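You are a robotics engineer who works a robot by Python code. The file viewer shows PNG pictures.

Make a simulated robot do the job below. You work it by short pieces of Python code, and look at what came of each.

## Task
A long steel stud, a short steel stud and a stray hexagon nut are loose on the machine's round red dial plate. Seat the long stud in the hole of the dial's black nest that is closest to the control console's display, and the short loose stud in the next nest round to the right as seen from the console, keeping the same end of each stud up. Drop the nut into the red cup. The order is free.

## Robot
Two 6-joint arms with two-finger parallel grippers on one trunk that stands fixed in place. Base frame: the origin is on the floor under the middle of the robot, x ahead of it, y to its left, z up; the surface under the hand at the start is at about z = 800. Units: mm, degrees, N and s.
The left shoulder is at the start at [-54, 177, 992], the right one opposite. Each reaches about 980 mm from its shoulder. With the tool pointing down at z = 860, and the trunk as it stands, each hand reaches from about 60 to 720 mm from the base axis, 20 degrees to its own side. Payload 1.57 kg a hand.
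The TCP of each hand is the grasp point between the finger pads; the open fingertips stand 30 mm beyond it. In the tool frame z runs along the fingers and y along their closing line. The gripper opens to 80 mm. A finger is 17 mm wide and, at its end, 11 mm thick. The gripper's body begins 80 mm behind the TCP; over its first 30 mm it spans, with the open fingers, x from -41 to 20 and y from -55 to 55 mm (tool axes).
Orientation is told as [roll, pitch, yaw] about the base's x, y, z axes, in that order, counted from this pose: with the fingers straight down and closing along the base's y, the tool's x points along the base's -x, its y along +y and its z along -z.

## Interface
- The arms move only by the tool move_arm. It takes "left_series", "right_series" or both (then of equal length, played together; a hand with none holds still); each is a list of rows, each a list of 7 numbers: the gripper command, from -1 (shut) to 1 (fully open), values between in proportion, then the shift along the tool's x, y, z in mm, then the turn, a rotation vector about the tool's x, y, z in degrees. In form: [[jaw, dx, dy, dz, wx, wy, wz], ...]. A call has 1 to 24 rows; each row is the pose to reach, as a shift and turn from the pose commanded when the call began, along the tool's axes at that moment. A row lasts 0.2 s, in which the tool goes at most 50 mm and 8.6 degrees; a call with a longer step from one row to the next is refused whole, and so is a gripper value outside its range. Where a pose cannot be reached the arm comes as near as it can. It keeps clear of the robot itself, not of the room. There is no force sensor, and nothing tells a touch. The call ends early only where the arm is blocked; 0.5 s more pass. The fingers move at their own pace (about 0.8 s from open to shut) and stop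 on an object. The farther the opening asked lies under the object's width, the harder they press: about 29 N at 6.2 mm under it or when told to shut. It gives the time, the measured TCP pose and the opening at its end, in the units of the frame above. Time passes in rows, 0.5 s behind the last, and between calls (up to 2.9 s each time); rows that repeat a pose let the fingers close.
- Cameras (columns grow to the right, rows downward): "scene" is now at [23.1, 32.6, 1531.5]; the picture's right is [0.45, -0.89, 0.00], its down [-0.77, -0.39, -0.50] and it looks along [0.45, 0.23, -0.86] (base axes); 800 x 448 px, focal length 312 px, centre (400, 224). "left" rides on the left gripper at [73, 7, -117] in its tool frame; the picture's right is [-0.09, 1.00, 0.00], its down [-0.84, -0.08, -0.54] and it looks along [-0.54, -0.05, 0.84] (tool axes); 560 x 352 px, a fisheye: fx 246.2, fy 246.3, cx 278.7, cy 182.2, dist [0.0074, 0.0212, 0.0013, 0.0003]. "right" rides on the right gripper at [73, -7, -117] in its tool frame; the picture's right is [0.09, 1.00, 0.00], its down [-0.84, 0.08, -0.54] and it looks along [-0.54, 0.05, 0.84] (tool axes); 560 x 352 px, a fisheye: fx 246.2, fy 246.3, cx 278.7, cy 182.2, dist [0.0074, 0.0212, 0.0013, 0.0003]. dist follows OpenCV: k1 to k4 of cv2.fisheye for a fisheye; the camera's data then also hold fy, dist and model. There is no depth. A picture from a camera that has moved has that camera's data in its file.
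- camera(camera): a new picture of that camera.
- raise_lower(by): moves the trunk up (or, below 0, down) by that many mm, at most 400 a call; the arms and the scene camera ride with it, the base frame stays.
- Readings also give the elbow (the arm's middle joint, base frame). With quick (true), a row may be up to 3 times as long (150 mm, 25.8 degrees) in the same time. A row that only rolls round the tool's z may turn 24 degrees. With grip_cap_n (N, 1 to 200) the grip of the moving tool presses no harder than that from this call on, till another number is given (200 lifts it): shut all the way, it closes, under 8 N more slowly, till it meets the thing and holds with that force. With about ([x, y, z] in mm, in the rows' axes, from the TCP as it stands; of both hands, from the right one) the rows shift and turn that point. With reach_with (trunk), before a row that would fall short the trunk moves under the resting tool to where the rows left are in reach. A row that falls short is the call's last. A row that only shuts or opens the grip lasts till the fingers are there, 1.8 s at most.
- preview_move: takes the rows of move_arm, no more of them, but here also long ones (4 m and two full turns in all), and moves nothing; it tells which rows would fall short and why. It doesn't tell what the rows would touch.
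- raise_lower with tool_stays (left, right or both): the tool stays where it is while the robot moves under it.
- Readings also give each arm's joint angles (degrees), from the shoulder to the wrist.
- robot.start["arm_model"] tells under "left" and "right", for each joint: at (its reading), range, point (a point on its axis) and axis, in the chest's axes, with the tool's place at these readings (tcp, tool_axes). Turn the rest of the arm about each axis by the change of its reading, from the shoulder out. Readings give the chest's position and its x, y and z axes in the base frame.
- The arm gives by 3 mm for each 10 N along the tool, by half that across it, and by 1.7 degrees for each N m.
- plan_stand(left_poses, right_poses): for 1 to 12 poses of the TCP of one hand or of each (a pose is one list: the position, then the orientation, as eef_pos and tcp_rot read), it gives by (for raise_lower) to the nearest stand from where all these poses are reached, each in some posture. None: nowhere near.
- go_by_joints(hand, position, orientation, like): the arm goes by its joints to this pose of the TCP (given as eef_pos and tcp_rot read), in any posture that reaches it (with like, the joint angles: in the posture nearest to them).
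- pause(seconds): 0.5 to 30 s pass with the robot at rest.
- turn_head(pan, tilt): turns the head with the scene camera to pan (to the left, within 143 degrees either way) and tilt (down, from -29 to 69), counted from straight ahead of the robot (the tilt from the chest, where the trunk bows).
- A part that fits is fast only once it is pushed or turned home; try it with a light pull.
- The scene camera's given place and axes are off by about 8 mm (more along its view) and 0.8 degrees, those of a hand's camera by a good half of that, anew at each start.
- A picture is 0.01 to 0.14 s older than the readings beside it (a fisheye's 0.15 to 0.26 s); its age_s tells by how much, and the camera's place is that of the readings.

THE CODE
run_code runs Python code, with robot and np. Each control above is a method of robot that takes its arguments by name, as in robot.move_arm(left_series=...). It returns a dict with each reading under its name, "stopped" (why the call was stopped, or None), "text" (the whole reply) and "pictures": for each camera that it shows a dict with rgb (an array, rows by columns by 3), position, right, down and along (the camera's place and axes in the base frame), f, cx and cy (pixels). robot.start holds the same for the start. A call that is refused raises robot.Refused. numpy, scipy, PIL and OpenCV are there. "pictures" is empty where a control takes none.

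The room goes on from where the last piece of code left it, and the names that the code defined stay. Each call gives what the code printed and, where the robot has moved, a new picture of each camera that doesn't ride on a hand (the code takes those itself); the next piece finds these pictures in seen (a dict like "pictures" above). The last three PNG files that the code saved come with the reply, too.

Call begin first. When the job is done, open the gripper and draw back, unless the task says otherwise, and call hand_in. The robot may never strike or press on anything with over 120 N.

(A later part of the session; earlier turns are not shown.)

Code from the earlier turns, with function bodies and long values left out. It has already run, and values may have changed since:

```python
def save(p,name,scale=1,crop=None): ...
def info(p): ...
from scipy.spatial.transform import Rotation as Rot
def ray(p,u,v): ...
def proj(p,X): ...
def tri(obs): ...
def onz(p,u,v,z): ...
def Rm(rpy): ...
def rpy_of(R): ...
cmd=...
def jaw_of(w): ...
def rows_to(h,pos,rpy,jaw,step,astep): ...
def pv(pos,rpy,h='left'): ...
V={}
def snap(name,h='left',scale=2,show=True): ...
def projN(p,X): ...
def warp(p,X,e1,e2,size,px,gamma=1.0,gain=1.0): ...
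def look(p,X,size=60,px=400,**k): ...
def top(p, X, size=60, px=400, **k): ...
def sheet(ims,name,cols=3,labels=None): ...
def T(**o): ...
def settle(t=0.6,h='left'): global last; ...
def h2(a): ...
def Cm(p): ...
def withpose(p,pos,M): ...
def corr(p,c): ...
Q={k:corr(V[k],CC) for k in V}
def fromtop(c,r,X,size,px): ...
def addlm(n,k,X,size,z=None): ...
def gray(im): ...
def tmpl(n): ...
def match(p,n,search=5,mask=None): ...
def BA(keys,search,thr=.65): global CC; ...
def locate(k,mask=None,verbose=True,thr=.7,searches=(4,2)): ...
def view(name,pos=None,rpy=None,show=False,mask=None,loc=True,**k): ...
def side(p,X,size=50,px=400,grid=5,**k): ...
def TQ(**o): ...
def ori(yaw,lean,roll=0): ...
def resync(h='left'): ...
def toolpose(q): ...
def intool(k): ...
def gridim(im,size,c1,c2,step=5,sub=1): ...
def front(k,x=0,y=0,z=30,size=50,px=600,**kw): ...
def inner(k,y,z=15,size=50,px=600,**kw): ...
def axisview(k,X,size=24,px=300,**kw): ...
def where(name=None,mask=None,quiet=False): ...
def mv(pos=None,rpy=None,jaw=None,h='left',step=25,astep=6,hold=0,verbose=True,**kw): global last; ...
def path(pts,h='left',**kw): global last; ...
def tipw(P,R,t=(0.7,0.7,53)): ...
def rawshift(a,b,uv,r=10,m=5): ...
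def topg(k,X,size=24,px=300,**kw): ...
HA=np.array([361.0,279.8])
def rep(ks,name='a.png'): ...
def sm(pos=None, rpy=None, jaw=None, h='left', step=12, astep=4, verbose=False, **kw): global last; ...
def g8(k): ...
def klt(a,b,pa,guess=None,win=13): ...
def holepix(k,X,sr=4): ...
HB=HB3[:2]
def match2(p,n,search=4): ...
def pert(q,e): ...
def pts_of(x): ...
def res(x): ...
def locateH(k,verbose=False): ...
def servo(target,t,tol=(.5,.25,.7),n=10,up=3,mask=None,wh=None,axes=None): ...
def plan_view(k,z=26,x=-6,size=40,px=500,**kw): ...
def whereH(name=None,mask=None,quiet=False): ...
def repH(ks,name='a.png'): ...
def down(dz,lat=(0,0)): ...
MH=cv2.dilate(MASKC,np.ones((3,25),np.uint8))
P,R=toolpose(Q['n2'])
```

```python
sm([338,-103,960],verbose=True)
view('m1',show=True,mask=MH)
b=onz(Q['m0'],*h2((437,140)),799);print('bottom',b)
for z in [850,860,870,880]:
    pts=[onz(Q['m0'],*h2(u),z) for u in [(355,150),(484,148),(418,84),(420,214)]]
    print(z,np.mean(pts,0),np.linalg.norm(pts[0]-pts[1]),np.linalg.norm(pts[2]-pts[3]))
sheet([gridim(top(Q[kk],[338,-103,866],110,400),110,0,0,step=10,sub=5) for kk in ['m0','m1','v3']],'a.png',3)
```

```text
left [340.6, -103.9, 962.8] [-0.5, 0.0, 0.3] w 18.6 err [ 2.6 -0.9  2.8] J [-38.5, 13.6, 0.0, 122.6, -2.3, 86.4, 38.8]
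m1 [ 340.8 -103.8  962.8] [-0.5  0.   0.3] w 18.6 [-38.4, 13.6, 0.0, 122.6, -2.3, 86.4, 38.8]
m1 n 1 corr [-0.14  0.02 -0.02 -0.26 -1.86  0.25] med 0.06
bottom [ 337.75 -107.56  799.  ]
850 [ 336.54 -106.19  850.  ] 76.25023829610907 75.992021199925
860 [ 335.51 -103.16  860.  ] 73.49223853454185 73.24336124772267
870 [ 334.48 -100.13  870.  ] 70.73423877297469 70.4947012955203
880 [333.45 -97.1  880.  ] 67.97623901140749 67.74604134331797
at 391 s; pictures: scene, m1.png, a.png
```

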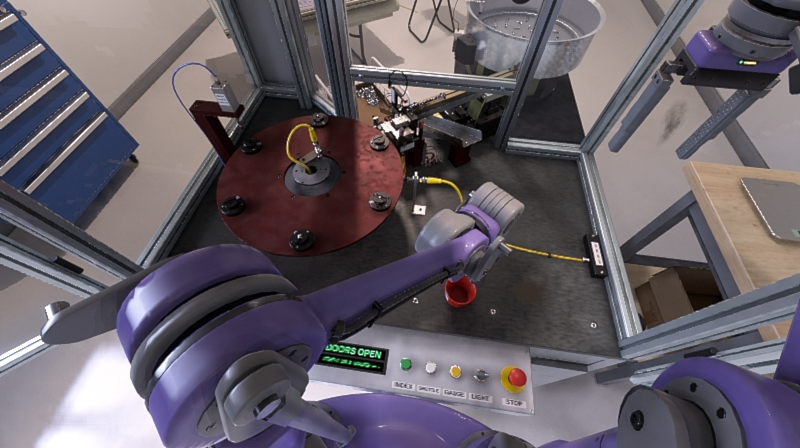

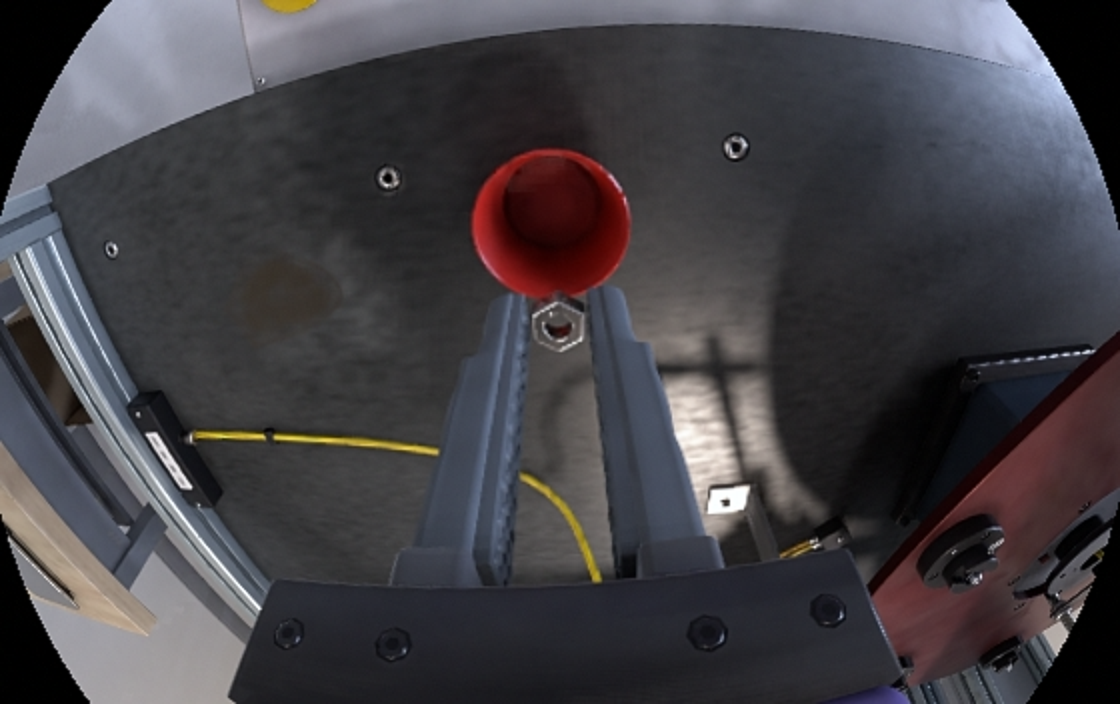

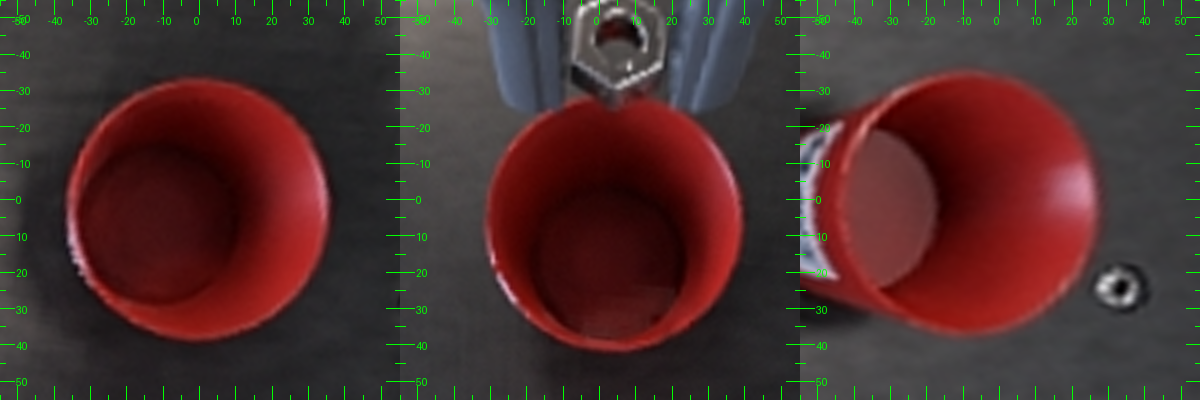

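```python
sm([335,-106,895],step=8,verbose=True)
view('m2',mask=MH);print(toolpose(Q['m2'])[0])
sm([335,-106,858],step=5,verbose=True)
view('m3',mask=MH);print(toolpose(Q['m3'])[0])
sheet([V[kk]['rgb'] for kk in ['m2','m3']],'a.png',2)
```

```text
left [337.2, -106.6, 898.3] [-0.5, 0.0, 0.3] w 18.6 err [ 2.2 -0.6  3.3] J [-38.8, 21.1, 0.0, 134.3, -2.3, 86.4, 39.1]
m2 [ 337.2 -106.7  898.5] [-0.5  0.   0.3] w 18.6 [-38.8, 21.1, 0.0, 134.3, -2.3, 86.4, 39.1]
m2 n 1 corr [-0.1  -0.02 -0.01  0.11 -1.75  0.42] med 0.05
[ 336.02 -107.76  899.7 ]
left [337.7, -108.5, 861.3] [-0.5, 0.0, 0.3] w 18.6 err [ 2.7 -2.5  3.3] J [-38.6, 26.5, 0.0, 140.7, -2.3, 86.4, 38.9]
m3 [ 337.6 -108.5  861.4] [-0.5  0.   0.3] w 18.6 [-38.6, 26.5, 0.0, 140.7, -2.3, 86.4, 38.9]
m3 n 1 corr [-0.04  0.02 -0.02 -0.32 -0.48  0.16] med 0.03
[ 337.11 -109.29  861.47]
at 397 s; pictures: scene, a.png
```

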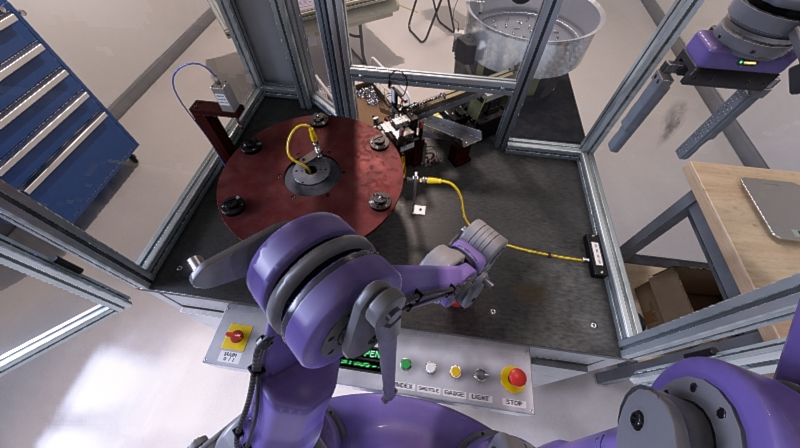

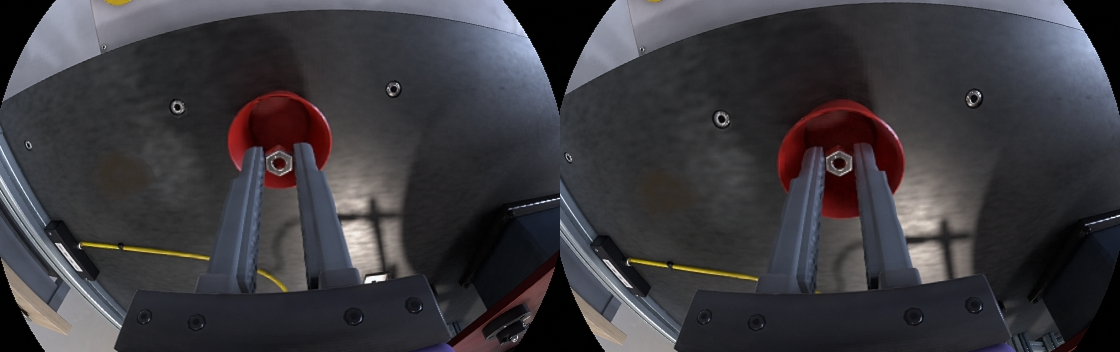

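```python
sm([335,-105,850],step=3)
mv(jaw=jaw_of(26),hold=3)
sm([335,-105,930],step=8)
mv(jaw=1,grip_cap_n=200,verbose=False)
sm([385,-105,960])
view('m4',show=True)
sheet([gridim(top(Q['m4'],[337,-107.3,851],110,500,gamma=.7),110,0,0,step=10,sub=5)],'a.png',1)
```

```text
left [336.7, -107.2, 851.8] [0.0, 0.1, 0.3] w 25.7 err [ 1.7 -2.2  1.8] J [-38.7, 27.8, 0.0, 142.3, -2.6, 86.8, 39.0]
m4 [ 386.9 -104.2  962.7] [0.  0.1 0.3] w 80.0 [-35.3, 19.1, 0.0, 119.9, -2.4, 86.6, 35.7]
m4 n 1 corr [-0.16 -0.08  0.03  0.86 -2.87  0.3 ] med 0.07
at 407 s; pictures: scene, m4.png, a.png
```

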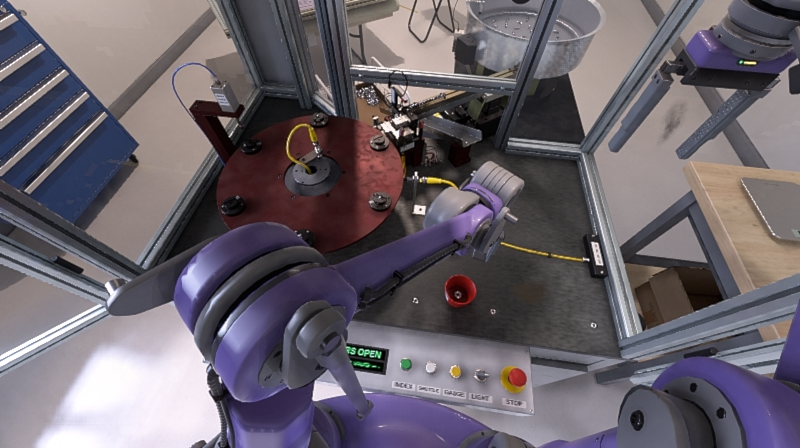

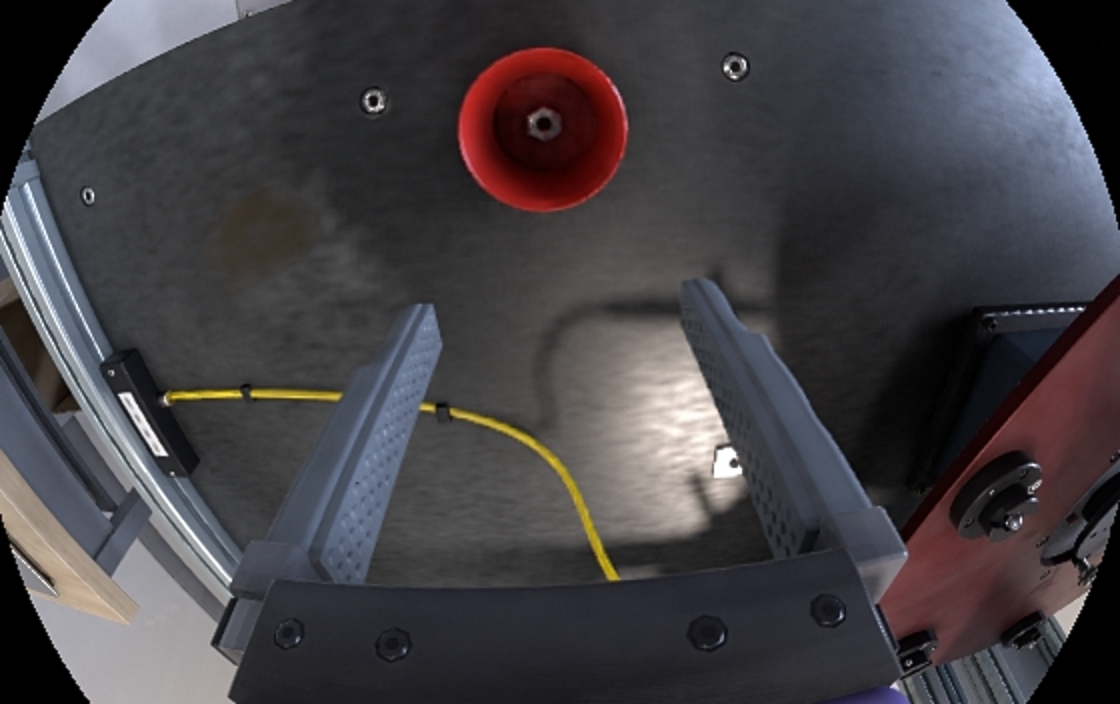

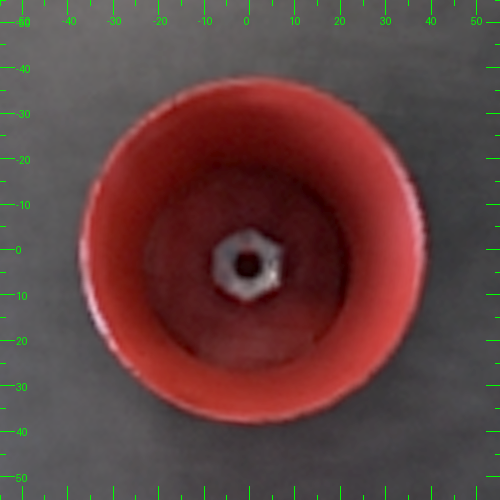

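```python
sm([385,-80,1080],step=15)
sm([420,200,1080],step=20)
view('z0',[420,200,1060],[0,0,0],show=True,step=8)
sm([440,330,1080],step=15)
sm([503,471,1060],step=15)
view('z1')
sm([420,330,1080],step=15)
sm([350,270,1045],[0,-45,0])
view('z2')
N4=np.array([570,320])+Rot.from_euler('z',-60,degrees=True).as_matrix()[:2,:2]@(HA-[570,320]);print(N4,Q['z1']['position'])
sheet([top(Q['z1'],[*N4,968.7],40,400,gamma=.45,gain=1.4),side(Q['z2'],[*HA,970],50,400,gamma=.5),side(Q['z0'],[*HB,970],50,400,gamma=.5)],'a.png',3)
```

```text
z0 [ 421.4  200.2 1062. ] [-0.2  0.   0.4] w 80.0 [3.2, 2.8, 0.0, 103.7, 0.4, 85.9, -2.9]
z0 n 12 corr [-0.11  0.04  0.06 -0.09 -1.95  0.14] med 0.09
z1 [ 503.1  471.5 1061.1] [-0.2  0.   0.4] w 80.0 [30.2, 29.7, 0.0, 94.6, 2.2, 86.5, -30.0]
z1 n 6 corr [ 0.12 -0.01  0.08  0.25  1.32 -0.24] med 0.2
z2 [ 350.7  269.  1047. ] [ -0.5 -44.9   0.6] w 80.0 [24.3, -28.6, 0.0, 114.2, 25.3, 46.4, -34.1]
no landmarks
[430.69 480.9 ] [ 430.64  480.25 1175.03]
at 427 s; pictures: scene, z0.png, a.png
```

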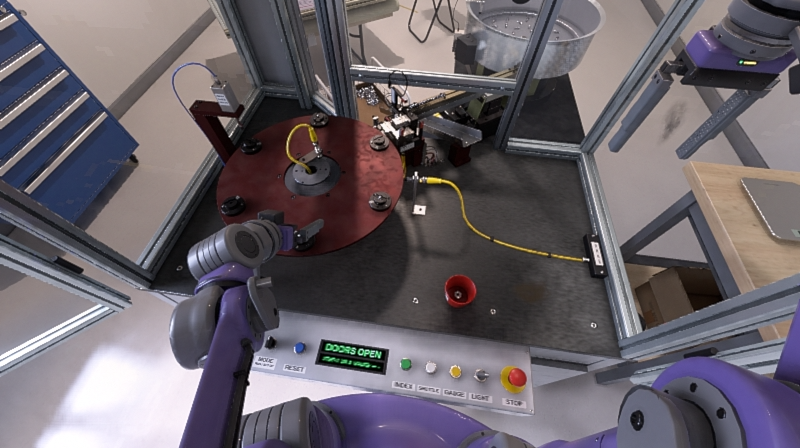

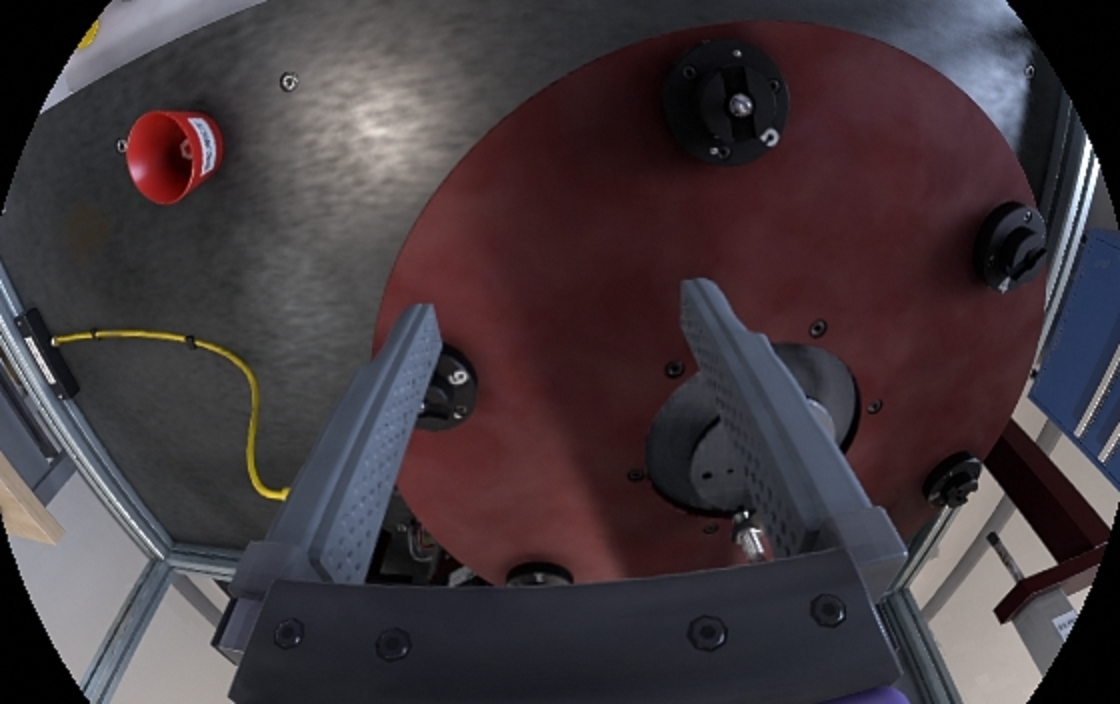

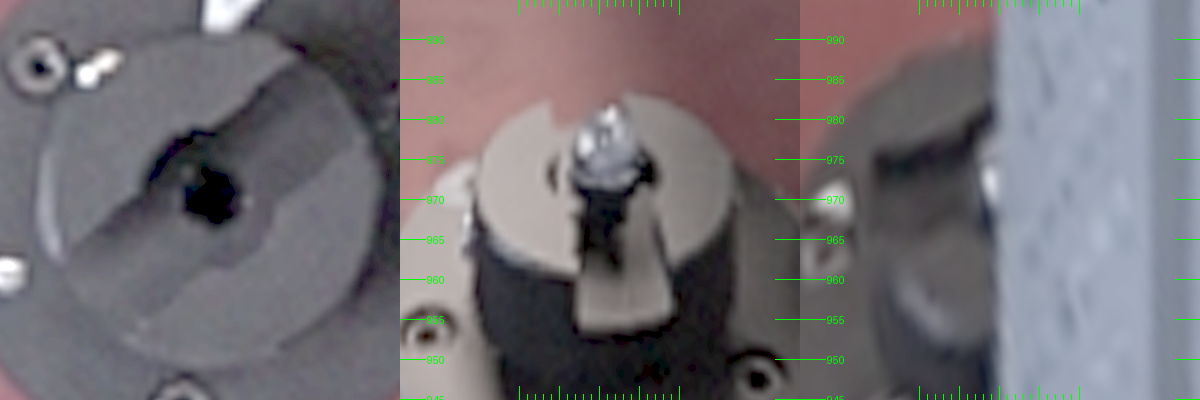

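```python
sm([360,275,1050],[0,0,0],jaw=-1)
PT=np.array([0.7,5.2,30])
k=servo([*HA,990],PT,tol=(1,1,1.2),n=4)
kbefore=k
P,R=toolpose(Q[k]);z0=(P+R@PT)[2];c=cmd['left'][0].copy()
for zt in [984,981.5,979.5,978]:
    sm(c+[0,0,zt-z0],step=1.5);P,R,kk=where(quiet=True);print('asked tip z',zt,'seen',P+R@PT)
sm(c,step=3);P,R,kafter=where(quiet=True)
sheet([side(Q[kk],[*HA,972],50,400,gamma=.5) for kk in [kbefore,kafter]],'a.png',2)
```

```text
w104 at [ 360.17  280.1  1022.5 ] err [-0.83  0.3  32.5 ] [-0.28  0.15  0.23]
w105 at [362.25 278.5  988.81] err [ 1.25 -1.3  -1.19] [-0.26  0.13  0.25]
w106 at [360.78 280.07 990.06] err [-0.22  0.27  0.06] [-0.28  0.15  0.24]
asked tip z 984 seen [360.85 280.22 983.17]
asked tip z 981.5 seen [360.31 279.98 981.34]
asked tip z 979.5 seen [359.56 280.61 981.43]
asked tip z 978 seen [359.73 279.56 981.41]
at 445 s; pictures: scene, a.png
```

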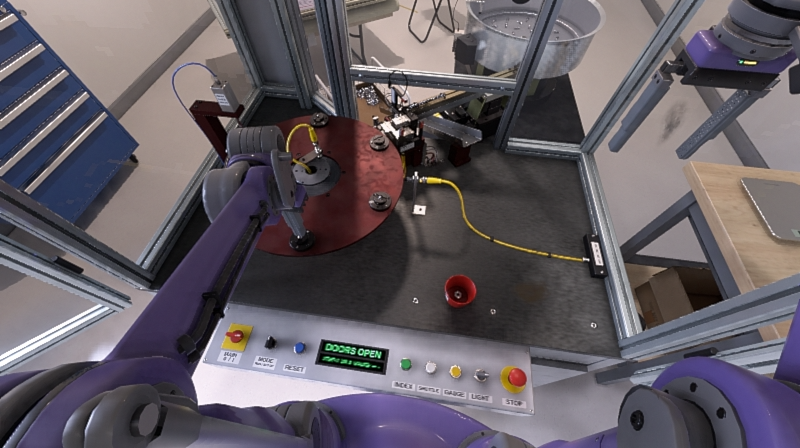

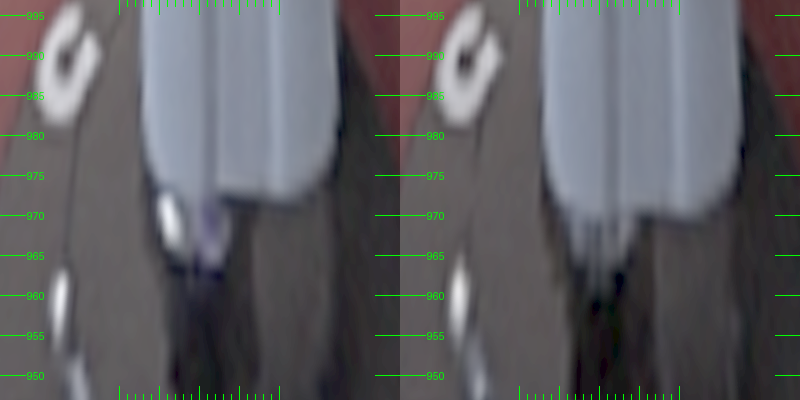

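```python
sm(cmd['left'][0]+[0,0,50],step=8)
mv(jaw=1,verbose=False)
sm([440,180,1070],step=15);view('y0',show=True)
sheet([side(Q['y0'],[*HA,970],60,400,gamma=.5),side(Q['y0'],[*HB,970],60,400,gamma=.5)],'a.png',2)
sm([420,260,1170],step=20)
sm([372,390,1270],step=20,verbose=True)
r=robot.turn_head(pan=15,tilt=60);print(r['text'])
```

```text
y0 [ 440.9  181.1 1071. ] [-0.2  0.1  0.2] w 79.6 [0.6, 5.5, 0.0, 101.4, 0.3, 85.9, -0.4]
y0 n 12 corr [ 0.03 -0.03 -0.09  0.59 -1.16  0.1 ] med 0.12
left [372.3, 391.1, 1271.8] [-0.2, 0.1, 0.2] w 79.6 err [0.3 1.1 1.8] J [30.9, 5.5, 0.0, 65.1, 2.4, 86.6, -30.8]
clock: 457.2
left_eef_pos: [372.3, 390.8, 1271.6]
left_tcp_rot: [-0.2, 0.1, 0.2]
left_gripper_width: 79.6
left_joint angles: [30.9, 5.4, 0.0, 65.2, 2.3, 86.6, -30.7]
left_elbow: [30.6, 192.7, 1383.1]
right_eef_pos: [398.8, -288.8, 1310.2]
right_tcp_rot: [0.1, -0.1, 0.0]
right_gripper_width: 80.1
right_joint angles: [16.4, 5.6, 0.0, 57.0, 1.2, 85.8, -16.4]
right_elbow: [35.4, -187.9, 1381.8]
trunk travel left (down, up): [-325.0, 3.0]
chest position: [-51.2, 0.1, 1048.6]
chest axes: [[0.9973, 0.0, -0.0734], [0.0, 1.0, 0.0], [0.0734, 0.0, 0.9973]]
head pan, tilt: [14.9, 60.0]
at 457 s; pictures: scene, y0.png, a.png
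```

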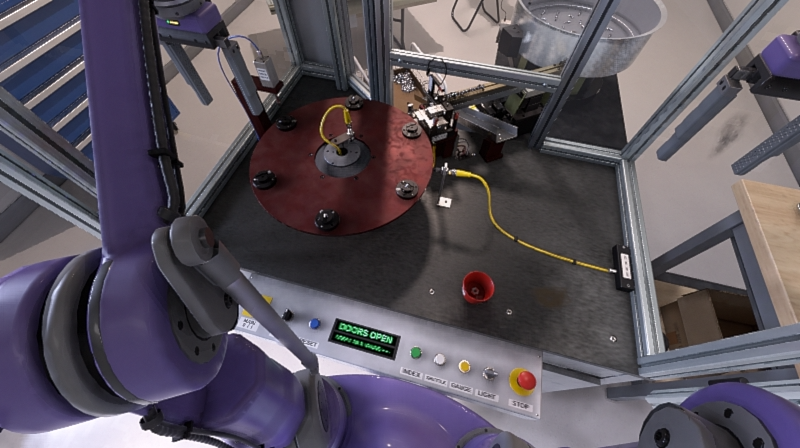

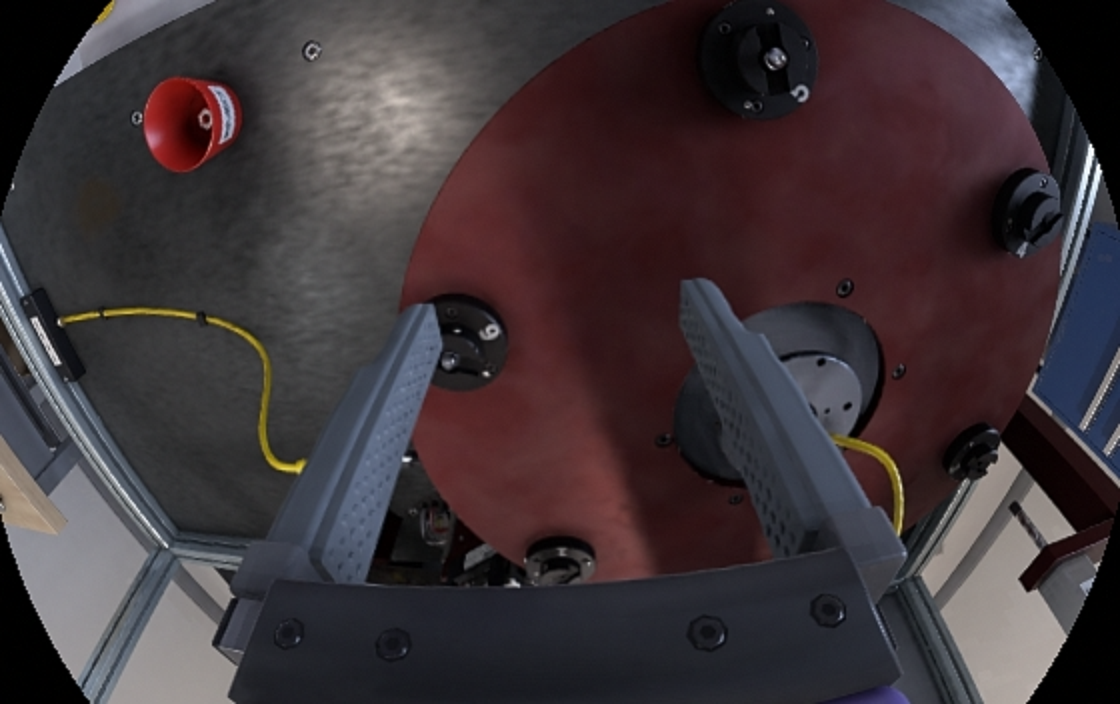

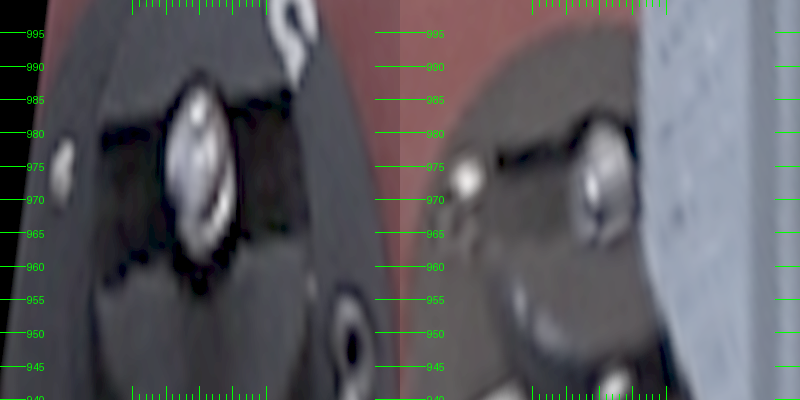

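Request:
hand_in()

```text
Handed in.
```

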